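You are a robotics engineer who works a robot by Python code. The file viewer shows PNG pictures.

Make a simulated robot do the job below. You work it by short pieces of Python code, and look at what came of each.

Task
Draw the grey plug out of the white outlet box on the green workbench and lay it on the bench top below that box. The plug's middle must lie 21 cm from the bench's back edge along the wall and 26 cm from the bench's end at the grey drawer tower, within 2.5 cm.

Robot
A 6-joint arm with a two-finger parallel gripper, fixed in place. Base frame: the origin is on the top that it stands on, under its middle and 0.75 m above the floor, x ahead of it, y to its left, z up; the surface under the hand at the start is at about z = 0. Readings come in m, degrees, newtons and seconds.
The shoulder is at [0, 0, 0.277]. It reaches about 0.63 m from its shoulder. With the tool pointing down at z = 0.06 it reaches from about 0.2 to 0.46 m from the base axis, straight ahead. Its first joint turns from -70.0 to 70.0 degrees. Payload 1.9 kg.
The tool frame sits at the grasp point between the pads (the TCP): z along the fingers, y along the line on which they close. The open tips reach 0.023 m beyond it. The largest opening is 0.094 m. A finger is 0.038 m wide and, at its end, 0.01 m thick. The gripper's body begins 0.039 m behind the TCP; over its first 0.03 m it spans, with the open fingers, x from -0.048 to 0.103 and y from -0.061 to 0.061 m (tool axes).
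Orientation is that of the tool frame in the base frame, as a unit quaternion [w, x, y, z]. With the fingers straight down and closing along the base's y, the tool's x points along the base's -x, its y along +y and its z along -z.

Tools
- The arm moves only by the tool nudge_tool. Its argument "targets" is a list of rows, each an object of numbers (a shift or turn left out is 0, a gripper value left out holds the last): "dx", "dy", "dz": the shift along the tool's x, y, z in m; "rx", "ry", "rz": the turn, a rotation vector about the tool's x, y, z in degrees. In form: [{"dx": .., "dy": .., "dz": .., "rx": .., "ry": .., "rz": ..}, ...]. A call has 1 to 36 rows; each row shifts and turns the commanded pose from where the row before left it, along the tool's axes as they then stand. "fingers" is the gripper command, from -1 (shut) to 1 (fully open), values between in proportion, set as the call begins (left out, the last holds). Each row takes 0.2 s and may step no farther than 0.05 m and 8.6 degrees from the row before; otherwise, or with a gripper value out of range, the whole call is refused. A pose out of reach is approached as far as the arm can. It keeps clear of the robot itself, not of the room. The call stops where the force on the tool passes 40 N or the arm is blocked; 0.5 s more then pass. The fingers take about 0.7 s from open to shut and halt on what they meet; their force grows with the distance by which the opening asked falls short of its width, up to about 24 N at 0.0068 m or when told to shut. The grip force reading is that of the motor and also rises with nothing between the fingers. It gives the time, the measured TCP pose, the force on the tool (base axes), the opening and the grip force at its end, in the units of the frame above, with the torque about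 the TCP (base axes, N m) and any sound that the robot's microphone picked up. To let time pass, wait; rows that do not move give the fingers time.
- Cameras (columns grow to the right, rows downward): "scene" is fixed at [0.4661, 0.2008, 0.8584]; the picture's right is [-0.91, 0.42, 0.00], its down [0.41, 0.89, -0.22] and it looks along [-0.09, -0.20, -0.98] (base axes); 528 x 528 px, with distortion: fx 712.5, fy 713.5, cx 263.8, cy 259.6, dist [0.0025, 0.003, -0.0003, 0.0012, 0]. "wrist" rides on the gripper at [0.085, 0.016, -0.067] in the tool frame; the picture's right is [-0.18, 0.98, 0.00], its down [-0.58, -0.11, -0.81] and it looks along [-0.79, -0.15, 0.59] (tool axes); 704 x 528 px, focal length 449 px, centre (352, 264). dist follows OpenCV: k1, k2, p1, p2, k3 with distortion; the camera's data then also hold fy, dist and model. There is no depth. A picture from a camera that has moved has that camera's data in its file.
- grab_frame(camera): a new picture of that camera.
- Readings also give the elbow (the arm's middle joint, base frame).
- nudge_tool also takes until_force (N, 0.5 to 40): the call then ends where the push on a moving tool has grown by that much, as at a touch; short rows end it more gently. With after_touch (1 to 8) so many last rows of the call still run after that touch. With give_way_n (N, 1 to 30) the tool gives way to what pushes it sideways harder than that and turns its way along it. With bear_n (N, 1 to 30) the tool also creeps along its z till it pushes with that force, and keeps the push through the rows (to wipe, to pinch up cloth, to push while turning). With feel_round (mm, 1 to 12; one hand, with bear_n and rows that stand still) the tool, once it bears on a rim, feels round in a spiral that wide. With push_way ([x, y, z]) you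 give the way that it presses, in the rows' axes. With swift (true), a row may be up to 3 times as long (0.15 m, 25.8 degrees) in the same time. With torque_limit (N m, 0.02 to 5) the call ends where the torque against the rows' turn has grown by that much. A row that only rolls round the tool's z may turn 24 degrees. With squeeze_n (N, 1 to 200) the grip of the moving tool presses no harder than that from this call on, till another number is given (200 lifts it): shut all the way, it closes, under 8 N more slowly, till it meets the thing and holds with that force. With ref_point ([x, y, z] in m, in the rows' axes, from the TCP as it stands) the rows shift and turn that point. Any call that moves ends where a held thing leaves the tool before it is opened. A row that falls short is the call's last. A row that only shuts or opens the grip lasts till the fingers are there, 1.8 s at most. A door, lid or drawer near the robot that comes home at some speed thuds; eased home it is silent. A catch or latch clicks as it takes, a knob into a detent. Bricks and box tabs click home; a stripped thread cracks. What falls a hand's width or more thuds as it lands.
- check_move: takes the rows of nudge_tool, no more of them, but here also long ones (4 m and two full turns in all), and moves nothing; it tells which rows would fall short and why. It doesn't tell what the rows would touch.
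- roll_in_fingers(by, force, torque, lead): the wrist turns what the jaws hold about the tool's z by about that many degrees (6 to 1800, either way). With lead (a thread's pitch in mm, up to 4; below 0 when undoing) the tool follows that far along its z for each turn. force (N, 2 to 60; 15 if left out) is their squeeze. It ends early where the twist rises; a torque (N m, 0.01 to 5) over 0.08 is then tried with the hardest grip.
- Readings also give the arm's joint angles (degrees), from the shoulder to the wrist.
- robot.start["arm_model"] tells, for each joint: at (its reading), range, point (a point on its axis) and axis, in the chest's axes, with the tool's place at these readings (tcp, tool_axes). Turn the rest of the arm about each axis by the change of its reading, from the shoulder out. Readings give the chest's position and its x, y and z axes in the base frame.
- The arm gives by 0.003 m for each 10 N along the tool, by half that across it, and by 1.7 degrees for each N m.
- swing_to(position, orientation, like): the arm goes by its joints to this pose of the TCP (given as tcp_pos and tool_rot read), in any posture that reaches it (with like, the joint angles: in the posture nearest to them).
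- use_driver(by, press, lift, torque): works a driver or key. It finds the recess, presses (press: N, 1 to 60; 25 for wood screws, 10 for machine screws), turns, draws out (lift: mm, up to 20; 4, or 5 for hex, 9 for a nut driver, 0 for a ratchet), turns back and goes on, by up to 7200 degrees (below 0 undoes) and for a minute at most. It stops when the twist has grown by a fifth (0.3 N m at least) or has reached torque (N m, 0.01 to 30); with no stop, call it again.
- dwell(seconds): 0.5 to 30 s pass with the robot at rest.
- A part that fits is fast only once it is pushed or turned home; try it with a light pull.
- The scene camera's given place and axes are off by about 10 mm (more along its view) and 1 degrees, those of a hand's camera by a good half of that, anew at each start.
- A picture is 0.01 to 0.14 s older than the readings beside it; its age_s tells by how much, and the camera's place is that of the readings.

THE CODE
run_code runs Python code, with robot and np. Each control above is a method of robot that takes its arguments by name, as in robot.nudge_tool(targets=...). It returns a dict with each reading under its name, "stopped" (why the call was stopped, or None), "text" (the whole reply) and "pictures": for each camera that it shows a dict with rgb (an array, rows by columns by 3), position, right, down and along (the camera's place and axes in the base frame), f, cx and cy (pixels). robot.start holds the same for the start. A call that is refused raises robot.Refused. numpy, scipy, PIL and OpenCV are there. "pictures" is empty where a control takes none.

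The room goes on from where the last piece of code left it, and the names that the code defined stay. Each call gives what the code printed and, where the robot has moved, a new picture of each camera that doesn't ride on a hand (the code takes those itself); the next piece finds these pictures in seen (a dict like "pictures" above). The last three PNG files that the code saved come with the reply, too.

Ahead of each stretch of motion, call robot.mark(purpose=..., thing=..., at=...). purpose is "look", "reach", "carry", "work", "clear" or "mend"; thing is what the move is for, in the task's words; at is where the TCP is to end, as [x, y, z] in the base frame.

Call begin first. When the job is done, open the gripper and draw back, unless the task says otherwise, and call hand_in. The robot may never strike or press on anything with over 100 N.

Request:
begin()

```text
The code runs in /workdir/runs/start0.
time: 0.0
tcp_pos: [0.3145, 0.1461, 0.3233]
tool_rot: [0.0, 0.001, 1.0, 0.001]
wrist_force: [0.6, -0.7, -0.7]
ft_torque: [0.04, 0.0, 0.01]
opening: 0.0942
gripper_force: 0.1
joint angles: [-24.8, 28.1, 0.0, 69.4, -30.3, 99.1, -5.5]
elbow: [0.1318, 0.059, 0.4938]
chest position: [-0.0006, -0.0005, 0.2766]
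chest axes: [[1.0, 0.0004, 0.0], [-0.0004, 1.0, 0.0], [0.0, 0.0, 1.0]]
at 0 s; pictures: scene
```

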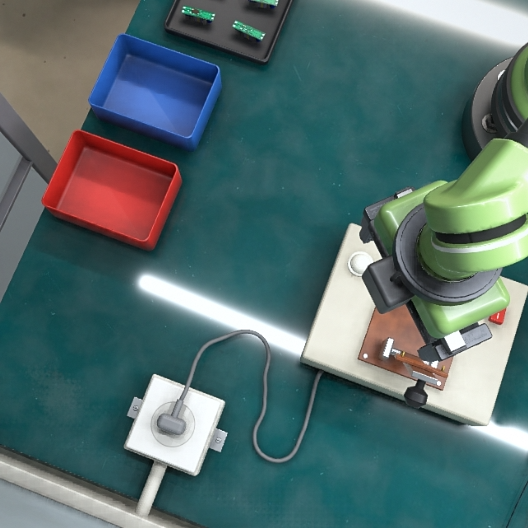

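```python
from PIL import Image
import cv2
print({k:(v if k!='pictures' else None) for k,v in robot.start.items()})
s=robot.start['pictures']['scene']
print({k:v for k,v in s.items() if k!='rgb'})
Image.fromarray(s['rgb']).resize((1584,1584),Image.LANCZOS).save('s0.png')
w=robot.grab_frame(camera='wrist')
print(w.keys())
w0=w['pictures']['wrist']
print({k:v for k,v in w0.items() if k!='rgb'})
Image.fromarray(w0['rgb']).resize((1408,1056),Image.LANCZOS).save('w0.png')
```

```text
{'stopped': None, 'text': 'time: 0.0\ntcp_pos: [0.3145, 0.1461, 0.3233]\ntool_rot: [0.0, 0.001, 1.0, 0.001]\nwrist_force: [0.6, -0.7, -0.7]\nft_torque: [0.04, 0.0, 0.01]\nopening: 0.0942\ngripper_force: 0.1\njoint angles: [-24.8, 28.1, 0.0, 69.4, -30.3, 99.1, -5.5]\nelbow: [0.1318, 0.059, 0.4938]\nchest position: [-0.0006, -0.0005, 0.2766]\nchest axes: [[1.0, 0.0004, 0.0], [-0.0004, 1.0, 0.0], [0.0, 0.0, 1.0]]', 'time': 0.0, 'tcp_pos': [0.3145, 0.1461, 0.3233], 'tool_rot': [0.0, 0.001, 1.0, 0.001], 'wrist_force': [0.6, -0.7, -0.7], 'ft_torque': [0.04, 0.0, 0.01], 'opening': 0.0942, 'gripper_force': 0.1, 'joint angles': [-24.8, 28.1, 0.0, 69.4, -30.3, 99.1, -5.5], 'elbow': [0.1318, 0.059, 0.4938], 'chest position': [-0.0006, -0.0005, 0.2766], 'chest axes': [[1.0, 0.0004, 0.0], [-0.0004, 1.0, 0.0], [0.0, 0.0, 1.0]], 'pictures': None, 'arm_model': {'at': [-24.8, 28.12, 0.0, 69.4, -30.32, 99.07, -5.47], 'range': [[-68.0, 68.0], [-84.0, 118.0], [0.0, 0.0], [2.0, 147.0], [-164.0, 164.0], [-164.0, 164.0], [-172.0, 172.0]], 'point': [[0.0, 0.0, -0.107], [0.0, 0.0, 0.0], [0.0331, 0.0153, 0.0682], [0.1297, 0.0599, 0.2157], [0.1909, 0.0882, 0.2314], [0.3147, 0.1454, 0.2134], [0.3148, 0.1455, 0.1534]], 'axis': [[0.0, 0.0, -1.0], [-0.4195, 0.9078, 0.0], [0.0, 0.0, 0.0], [-0.4195, 0.9078, 0.0], [0.9, 0.4159,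 -0.1309], [0.0847, 0.8625, -0.4989], [0.0006, 0.0014, -1.0]], 'slides': [False, False, False, False, False, False, False], 'tcp': [0.3148, 0.1457, 0.0464], 'tool_axes': [[-1.0, 0.0021, -0.0005], [0.0021, 1.0, 0.0014], [0.0006, 0.0014, -1.0]]}}
{'position': array([0.4661, 0.2008, 0.8584]), 'right': array([-0.9086,  0.4177,  0.    ]), 'down': array([ 0.4074,  0.8862, -0.2206]), 'along': array([-0.0921, -0.2004, -0.9754]), 'f': 712.5, 'cx': 263.8, 'cy': 259.6, 'fy': 713.5, 'dist': array([ 0.0025,  0.003 , -0.0003,  0.0012,  0.    ]), 'model': 'radial', 'age_s': 0.048}
dict_keys(['stopped', 'text', 'taken', 'pictures'])
{'position': array([0.2301, 0.1624, 0.3895]), 'right': array([0.1868, 0.9824, 0.0023]), 'down': array([ 0.5813, -0.1123,  0.806 ]), 'along': array([ 0.792 , -0.1492, -0.592 ]), 'f': 449.0, 'cx': 352.0, 'cy': 264.0, 'age_s': 0.055}
at 0 s; pictures: s0.png, w0.png
```

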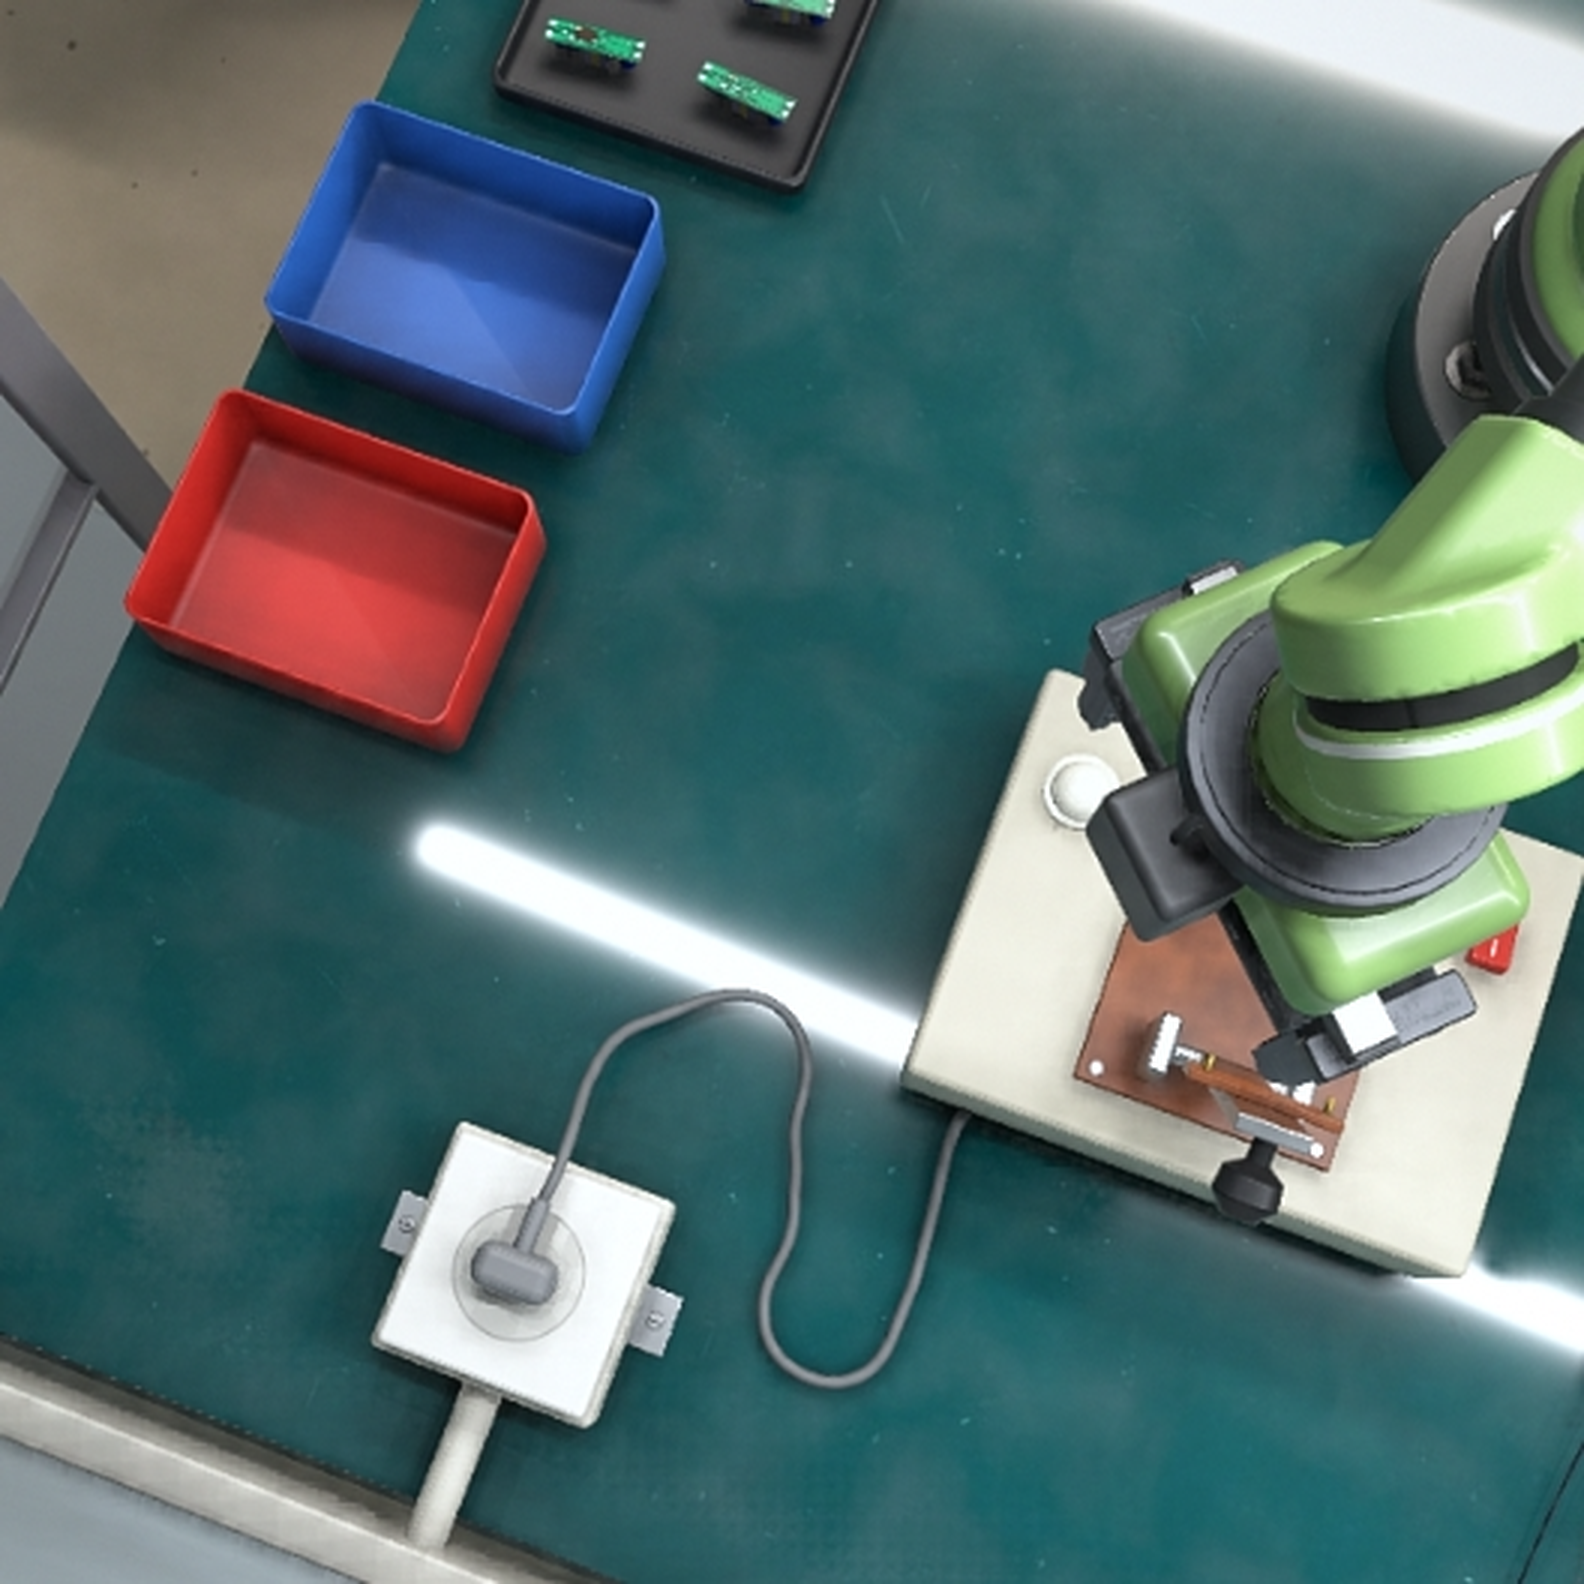

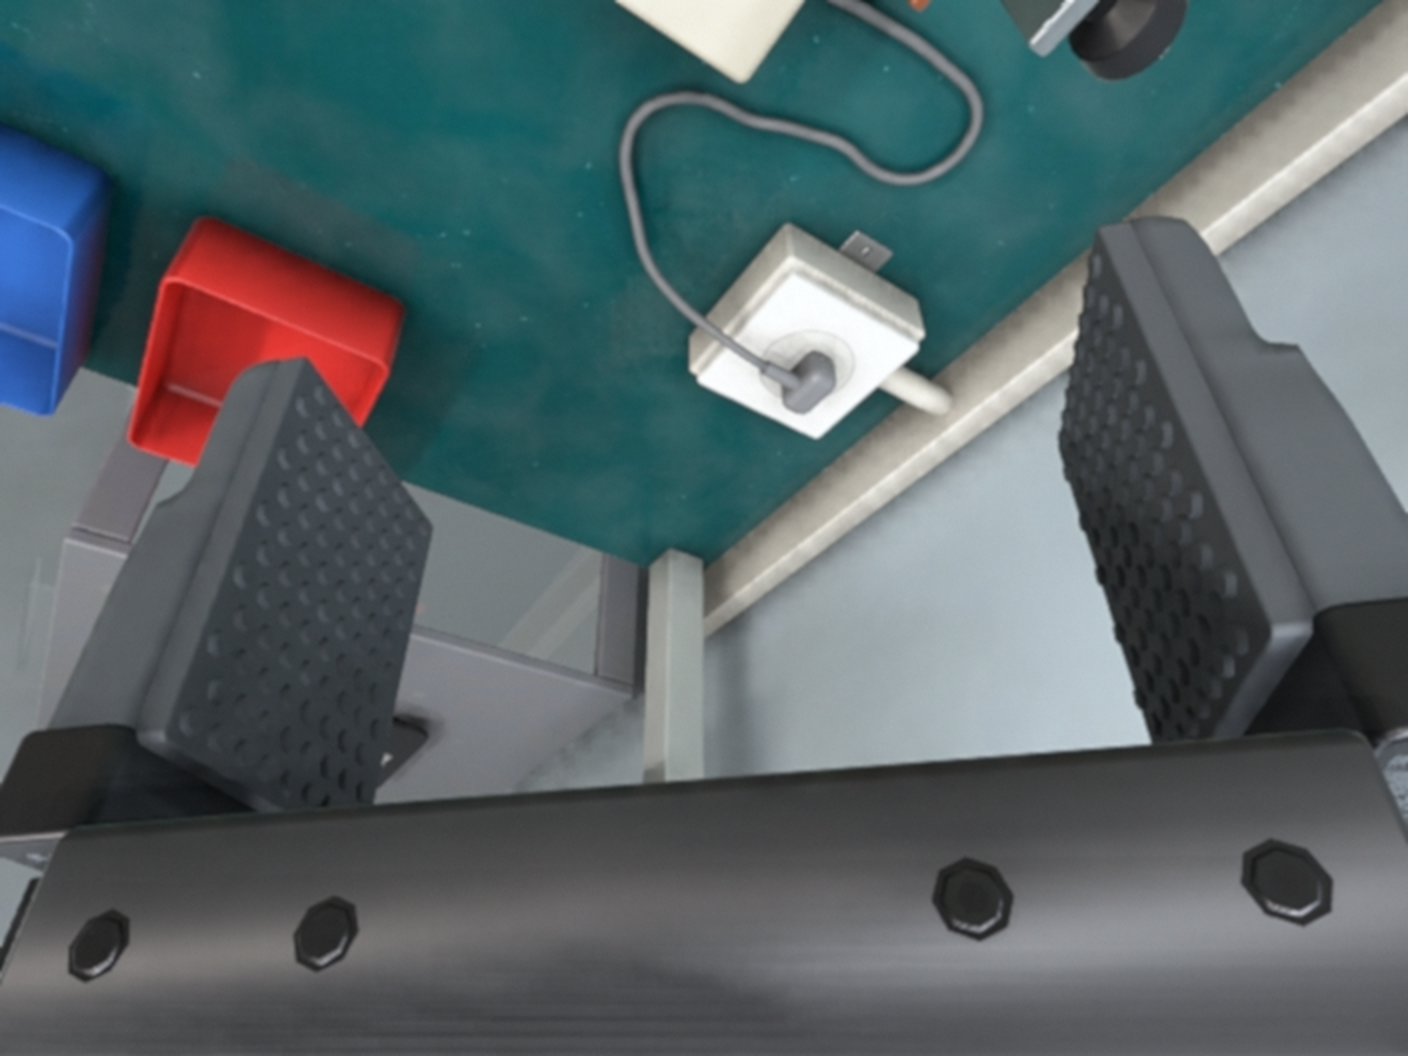

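```python
def ray(c,u,v):
    fy=c.get('fy',c['f'])
    x=(u-c['cx'])/c['f']; y=(v-c['cy'])/fy
    if 'dist' in c:
        p=cv2.undistortPoints(np.array([[[u,v]]],float),np.array([[c['f'],0,c['cx']],[0,fy,c['cy']],[0,0,1]]),np.array(c['dist']))[0,0]
        x,y=p
    d=np.array(c['along'])+x*np.array(c['right'])+y*np.array(c['down'])
    return np.array(c['position']),d/np.linalg.norm(d)
def onz(c,u,v,z=0):
    o,d=ray(c,u,v); return o+d*(z-o[2])/d[2]
def proj(c,P):
    q=np.array(P)-c['position']; z=q@c['along']
    return np.array([c['cx']+c['f']*(q@c['right'])/z, c['cy']+c.get('fy',c['f'])*(q@c['down'])/z])
def tri(obs):
    A=np.zeros((3,3));b=np.zeros(3)
    for c,u,v in obs:
        o,d=ray(c,u,v);M=np.eye(3)-np.outer(d,d);A+=M;b+=M@o
    P=np.linalg.solve(A,b)
    return P,[np.round(proj(c,P)-[u,v],1) for c,u,v in obs]
from PIL import ImageDraw
def crop(c,x0,y0,x1,y1,k,name,grid=10,gam=1.0):
    a=c['rgb'][y0:y1,x0:x1]
    if gam!=1: a=(255*(a/255.)**gam).astype(np.uint8)
    im=Image.fromarray(a).resize(((x1-x0)*k,(y1-y0)*k),Image.BICUBIC)
    d=ImageDraw.Draw(im)
    for x in range((x0//grid+1)*grid,x1,grid):
        X=(x-x0+.5)*k; d.line([X,0,X,8],fill=(255,255,0)); d.text((X+2,8),str(x),fill=(255,255,0))
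    for y in range((y0//grid+1)*grid,y1,grid):
        Y=(y-y0+.5)*k; d.line([0,Y,8,Y],fill=(255,255,0)); d.text((10,Y-4),str(y),fill=(255,255,0))
    im.save(name)
s0=s
crop(s0,110,360,240,490,10,'a.png')
crop(w0,330,100,490,240,9,'b.png')
crop(s0,0,400,240,528,6,'c.png',gam=0.7)
```

```text
at 0 s; pictures: a.png, b.png, c.png
```

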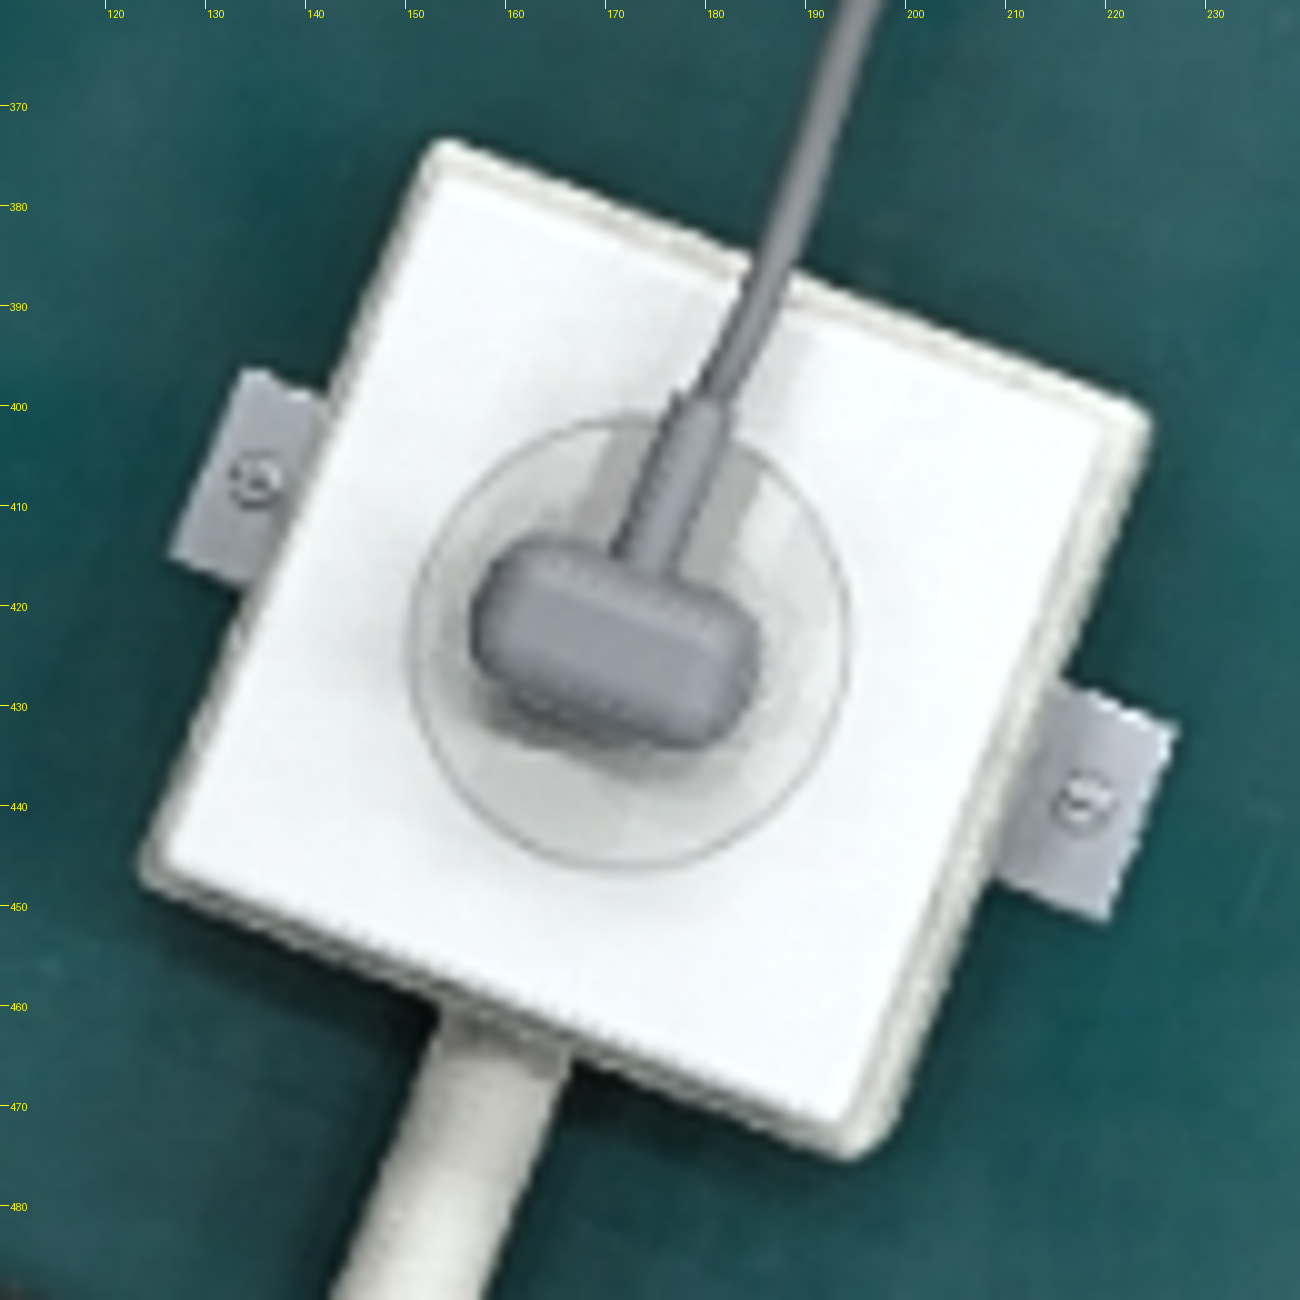

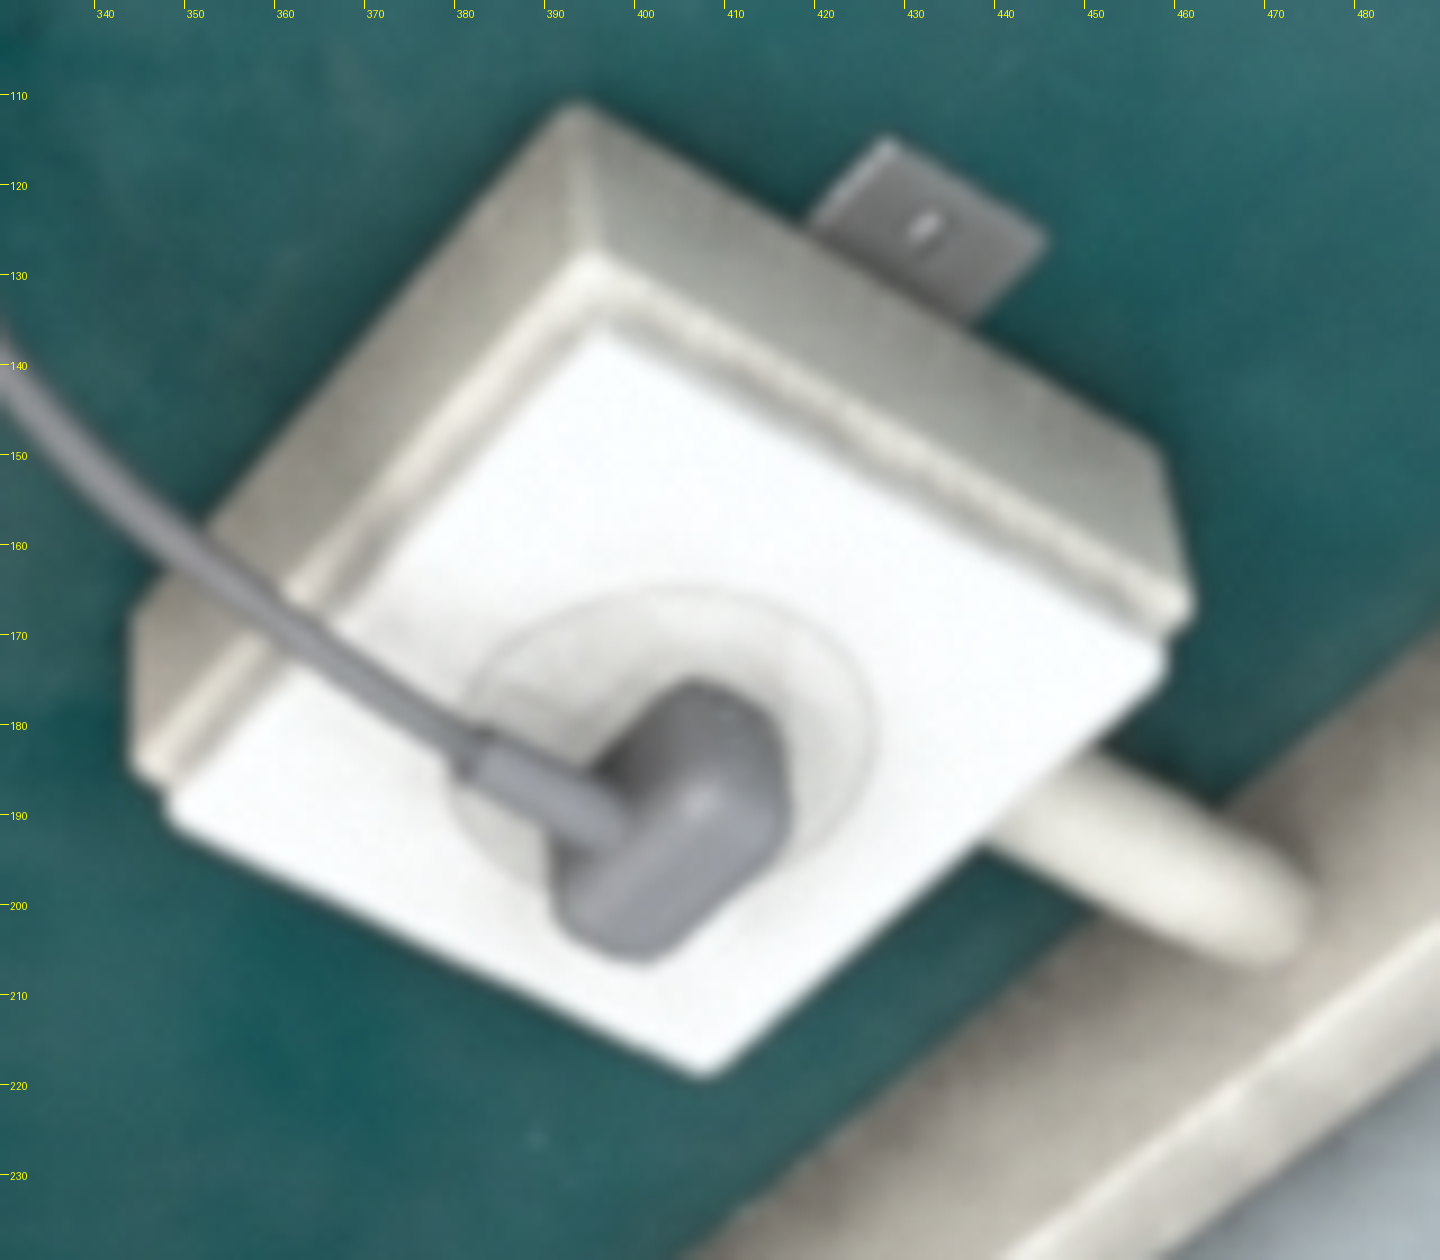

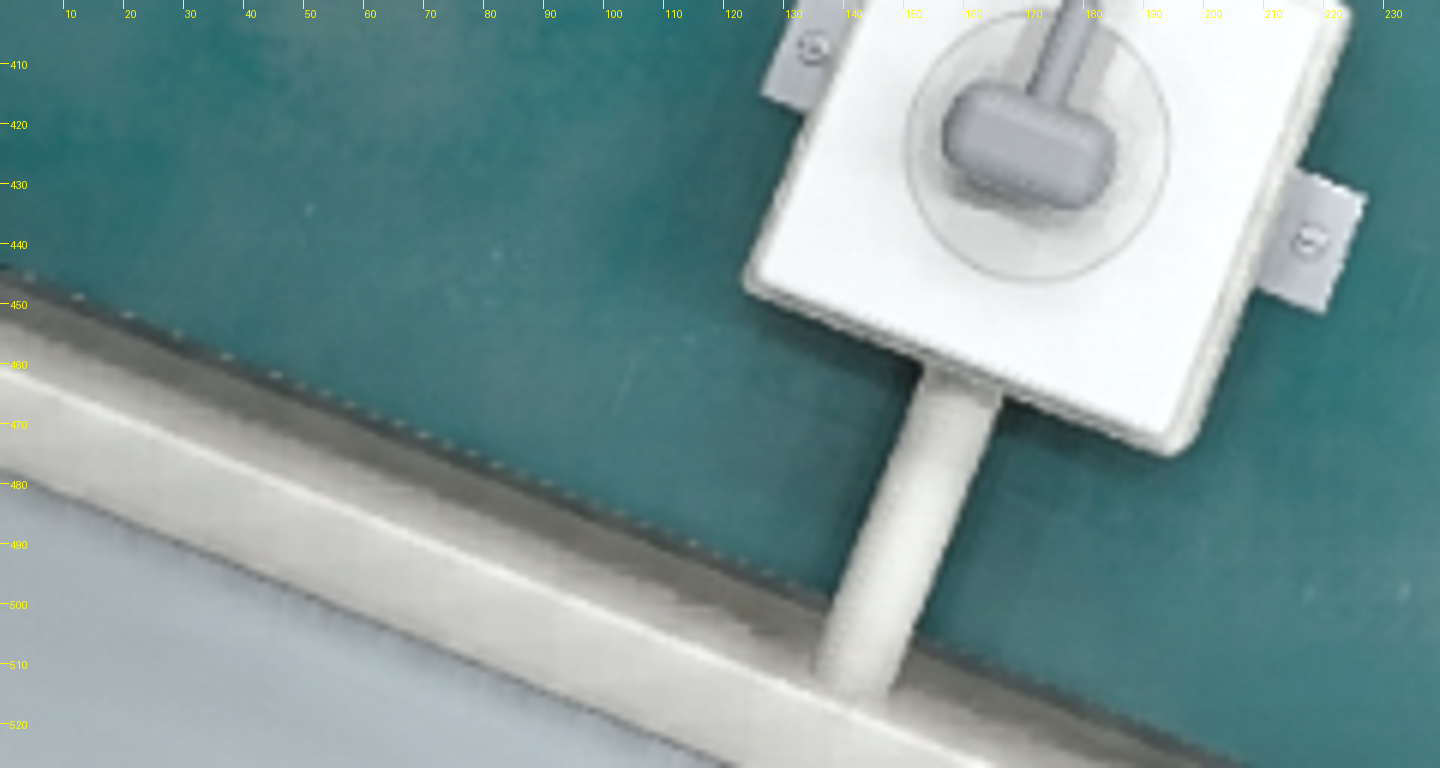

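```python
np.set_printoptions(precision=4,suppress=True)
pairs={'plateNE':((219.5,402.5),(396,136)),'plateSE':((193.3,472),(459.5,173)),'plateSW':((125.5,445.5),(407.7,219.5)),'plateNW':((153.5,377.5),(347.5,189.5)),
'screw':((217.7,439.7),(432.3,125)),'tabNE':((227.3,432.3),(428,114.7)),'tabSE':((220,451.5),(446,126)),'plugtop':((170.5,424),(404.5,196)),'relief':((180,400),(382,183.5))}
for k,(a,b) in pairs.items():
    P,e=tri([(s0,*a),(w0,*b)]); print(k,P,e)
print('back edge scene',[onz(s0,u,v) for u,v in [(4,445.5),(70,472),(135,499.5),(205,527)]])
print('end scene',[onz(s0,u,v) for u,v in [(141,0),(125,33),(82,128),(43,211),(0,303)]])
print('end wrist',[onz(w0,u,v) for u,v in [(42,184),(205,241),(322,283)]])
print('back wrist',[onz(w0,u,v) for u,v in [(354,284),(405,239),(466,189),(570,98),(690,0)]])
crop(s0,0,0,200,320,5,'a.png',grid=20)
crop(w0,180,180,480,400,5,'b.png',grid=20)
```

```text
plateNE [0.5032 0.1576 0.0411] [array([-1.6, -3.2]), array([ 4.2, -0.9])]
plateSE [0.5599 0.2152 0.0428] [array([-1.5, -2.2]), array([ 2.9, -0.7])]
plateSW [0.6159 0.1576 0.0472] [array([-1.4, -2.8]), array([ 3. , -0.6])]
plateNW [0.5589 0.1007 0.0454] [array([-1.4, -4. ]), array([ 4.5, -0.7])]
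screw [0.5241 0.194  0.0058] [array([-1.7, -2.8]), array([ 3.6, -0.9])]
tabNE [0.5105 0.1907 0.0064] [array([-1.8, -3. ]), array([ 4.1, -1.1])]
tabSE [0.527  0.2074 0.007 ] [array([-1.7, -2.6]), array([ 3.5, -0.9])]
plugtop [0.5597 0.158  0.0651] [array([-1.5, -2.9]), array([ 3.4, -0.7])]
relief [0.5403 0.1382 0.0631] [array([-1.5, -3.3]), array([ 3.9, -0.7])]
back edge scene [array([0.7535, 0.0996, 0.    ]), array([0.6942, 0.1594, 0.    ]), array([0.6373, 0.2188, 0.    ]), array([0.5762, 0.2797, 0.    ])]
end scene [array([ 0.386 , -0.3695,  0.    ]), array([ 0.4241, -0.3332,  0.    ]), array([ 0.5256, -0.2313,  0.    ]), array([ 0.6109, -0.1481,  0.    ]), array([ 0.7   , -0.0607,  0.    ])]
end wrist [array([ 0.5257, -0.2642,  0.    ]), array([ 0.6608, -0.1233,  0.    ]), array([0.7913, 0.0091, 0.    ])]
back wrist [array([0.8036, 0.0575, 0.    ]), array([0.7084, 0.1459, 0.    ]), array([0.6283, 0.2262, 0.    ]), array([0.5227, 0.3242, 0.    ]), array([0.4464, 0.4026, 0.    ])]
at 0 s; pictures: a.png, b.png
```

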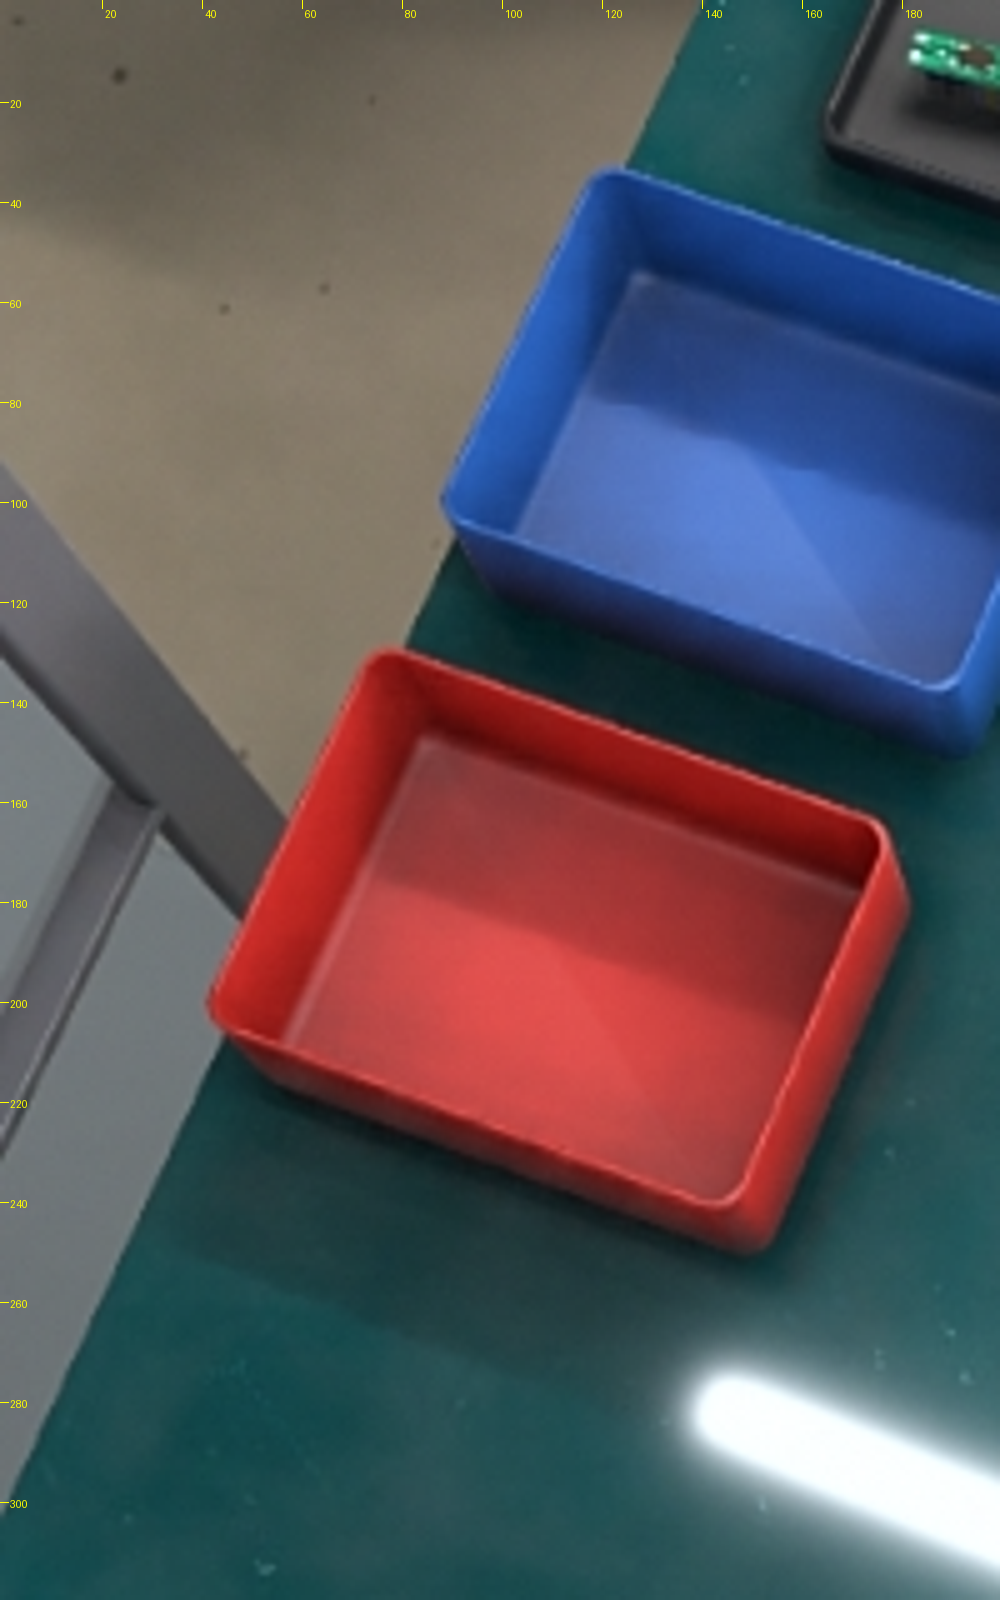

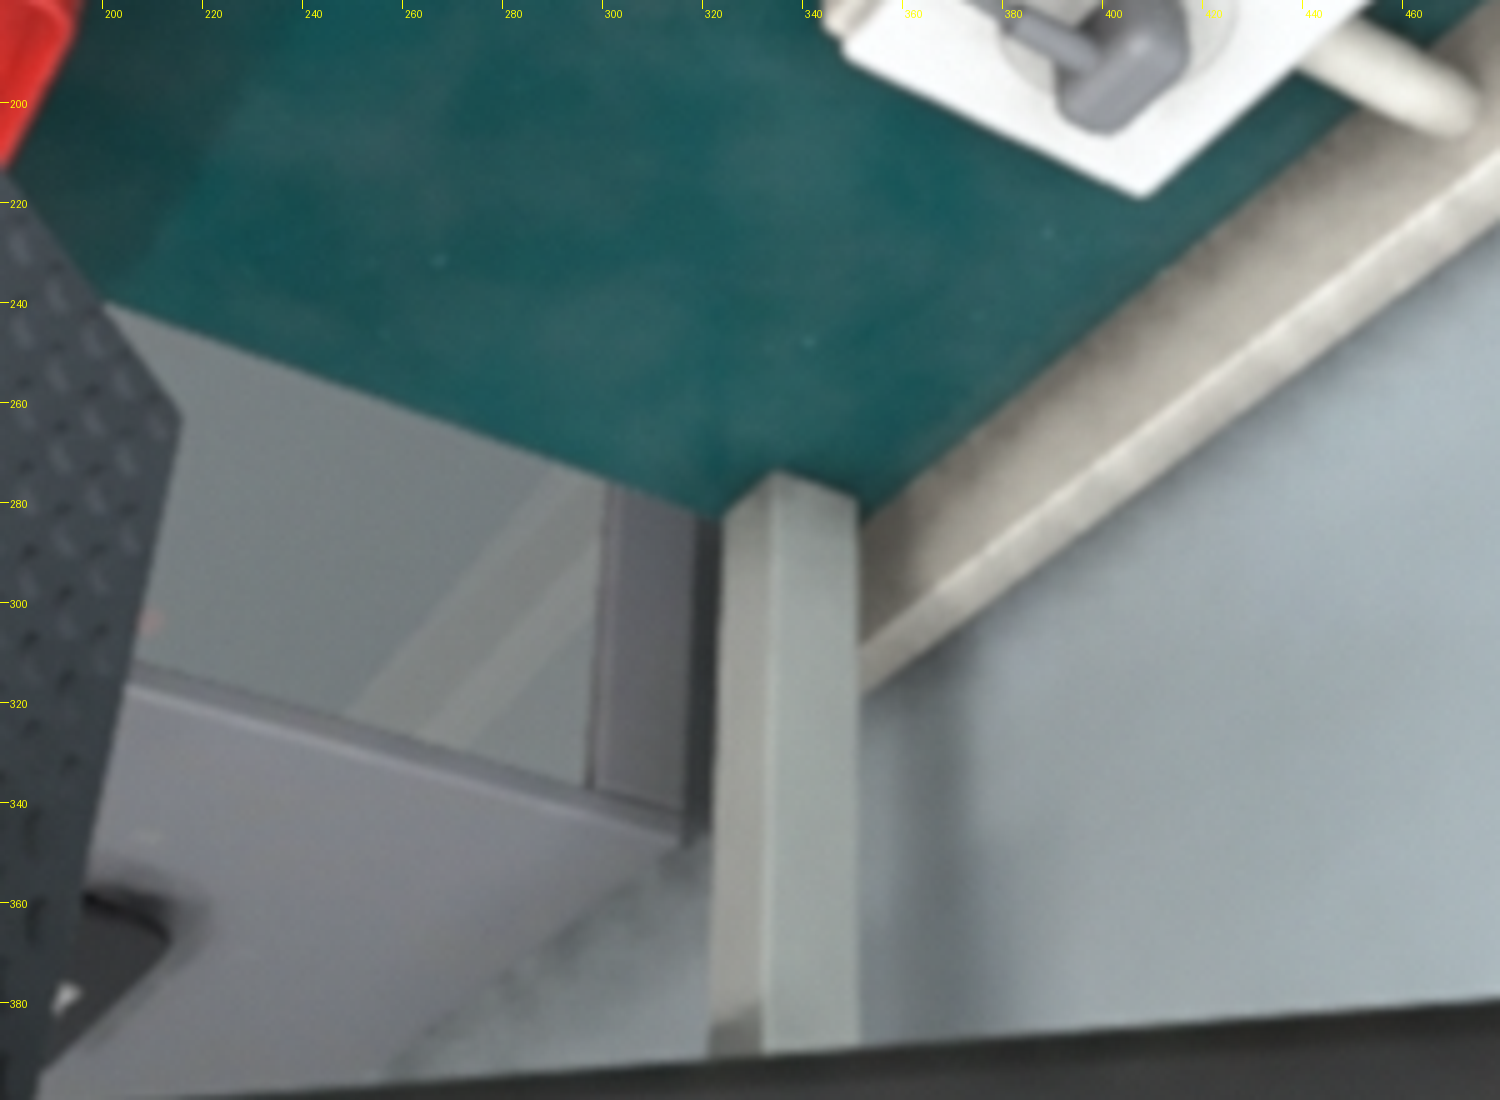

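```python
from scipy.spatial.transform import Rotation as R, Slerp
from scipy.optimize import least_squares
am=robot.start['arm_model']
chest=np.array([0,0,0.277])
IDX=[0,1,3,4,5,6]
q0=np.array(am['at'])[IDX]; rng=np.array(am['range'])[IDX]
pts=np.array(am['point'])[IDX]; axs=np.array(am['axis'])[IDX]; axs/=np.linalg.norm(axs,axis=1)[:,None]
Rt0=R.from_matrix(np.array(am['tool_axes']).T).as_matrix()
def fk(q,full=False):
    Rm=np.eye(3);t=np.zeros(3);P=[]
    for i in range(6):
        P.append(Rm@pts[i]+t+chest)
        Ri=R.from_rotvec(axs[i]*np.radians(q[i]-q0[i])).as_matrix()
        t=t+Rm@(pts[i]-Ri@pts[i]);Rm=Rm@Ri
    p=Rm@np.array(am['tcp'])+t+chest
    return (p,Rm@Rt0,P) if full else (p,Rm@Rt0)
def ik(p,Rm,qi):
    def f(q):
        a,b=fk(q);return np.r_[(a-p)*1000,R.from_matrix(b@Rm.T).as_rotvec()*300]
    r=least_squares(f,np.clip(qi,rng[:,0]+.1,rng[:,1]-.1),bounds=(rng[:,0],rng[:,1]))
    return r.x,np.linalg.norm(r.fun)
def ori(th,ph,up=True):
    th,ph=np.radians([th,ph])
    z=np.array([np.sin(th)*np.cos(ph),np.sin(th)*np.sin(ph),-np.cos(th)])
    x=np.array([np.cos(th)*np.cos(ph),np.cos(th)*np.sin(ph),np.sin(th)])*(1 if up else -1)
    return np.c_[x,np.cross(z,x),z]
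def sols(p,Rm,n=25):
    out=[];rs=np.random.RandomState(0)
    for i in range(n):
        qi=np.r_[-10,70,40,rs.uniform(-160,160,3)]
        q,e=ik(p,Rm,qi)
        if e<0.5 and not any(np.abs(q-o).max()<2 for o in out): out.append(q)
    return out
print(fk(q0))
plug=np.array([0.56,0.158,0.055])
for th in (50,55,60,65,70):
    row=[]
    for ph in (16,25,30,35,40,45):
        Rm=ori(th,ph); corner=np.r_[plug[:2],0.045]
        p=corner-0.023*Rm[:,2]+0.019*Rm[:,0]
        row.append(np.linalg.norm(p-0.167*Rm[:,2]-chest))
    print(th,np.array(row))
for th,ph in ((60,35),(55,25)):
    Rm=ori(th,ph);p=np.r_[plug[:2],0.045]-0.023*Rm[:,2]+0.019*Rm[:,0]
    print(th,ph,p,[np.round(q) for q in sols(p,Rm)])
print('place',[np.round(q) for q in sols(np.array([0.477,0.08,0.04]),ori(20,35))])
for nm,uv,z in [('fixNW',(351,224),.05),('fixSW',(301,360),.05),('fixSE',(488,425),.05),('knob',(416,395),.1),('redNE',(177,165),.06),('redSE',(146,241),.06)]:
    print(nm,onz(s0,*uv,z))
print(tri([(s0,301,359),(w0,371,41)]),tri([(s0,416,395),(w0,565,15)]))
```

```text
(array([0.3148, 0.1457, 0.3234]), array([[-1.    ,  0.0021,  0.0006],
       [ 0.0021,  1.    ,  0.0014],
       [-0.0005,  0.0014, -1.    ]]))
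50 [0.4585 0.4607 0.4637 0.4679 0.4732 0.4796]
55 [0.4501 0.4526 0.4559 0.4605 0.4663 0.4734]
60 [0.4435 0.4461 0.4497 0.4547 0.4611 0.4687]
65 [0.4388 0.4416 0.4455 0.4508 0.4576 0.4657]
70 [0.4361 0.4391 0.4431 0.4488 0.4559 0.4645]
60 35 [0.5515 0.152  0.073 ] [array([-9., 91., 34., 87., 26., 66.]), array([  -9.,   91.,   34.,  -80.,  -26., -101.])]
55 25 [0.5528 0.1546 0.0738] [array([-13.,  88.,  36.,  79.,  12.,  89.]), array([-13.,  88.,  36., -96., -12., -85.])]
place [array([ -6.,  79.,  48.,   6.,  42., 129.]), array([  -6.,   79.,   48., -153.,  -42.,  -30.])]
fixNW [0.2787 0.0386 0.05  ]
fixSW [0.4001 0.1575 0.05  ]
fixSE [0.2431 0.308  0.05  ]
knob [0.3105 0.2432 0.1   ]
redNE [ 0.4362 -0.1104  0.06  ]
redSE [ 0.5053 -0.0401  0.06  ]
(array([0.4003, 0.151 , 0.0587]), [array([-2.3, -4.8]), array([ 7.9, -1.8])]) (array([0.3319, 0.235 , 0.1985]), [array([-2.7, -2.2]), array([ 7.7, -3.6])])
at 0 s; pictures: none, as the robot has not moved
```

```python
def Rq(q): return R.from_quat([q[1],q[2],q[3],q[0]]).as_matrix()
def qR(M):
    q=R.from_matrix(M).as_quat(); return [float(q[3]),float(q[0]),float(q[1]),float(q[2])]
p0=np.array(robot.start['tcp_pos']);R0=Rq(robot.start['tool_rot'])
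for sx in(-1,1):
    for sy in (-1,1):
        for z in (0.023,-0.02):
            print(sx,sy,z,proj(w0,p0+R0@[sx*.019,sy*.0471,z]))
print(R0.T@(w0['position']-p0),R0.T@w0['right'],R0.T@w0['down'],R0.T@w0['along'])
crop(w0,20,160,240,420,5,'a.png',grid=20,gam=.7)
crop(w0,500,90,704,390,5,'b.png',grid=20,gam=.7)
crop(s0,290,180,528,440,6,'c.png',grid=20)
```

```text
-1 -1 0.023 [217.4793 249.046 ]
-1 -1 -0.02 [188.6983 376.9808]
-1 1 0.023 [522.4378 211.8342]
-1 1 -0.02 [563.9263 347.8553]
1 -1 0.023 [154.3061 158.087 ]
1 -1 -0.02 [ 97.5997 303.3773]
1 1 0.023 [542.2127  96.9255]
1 1 -0.02 [607.1989 248.6577]
[ 0.0844  0.0163 -0.0662] [-0.1848  0.9828 -0.0003] [-0.5815 -0.1095 -0.8062] [-0.7923 -0.1488  0.5917]
at 0 s; pictures: a.png, b.png, c.png
```

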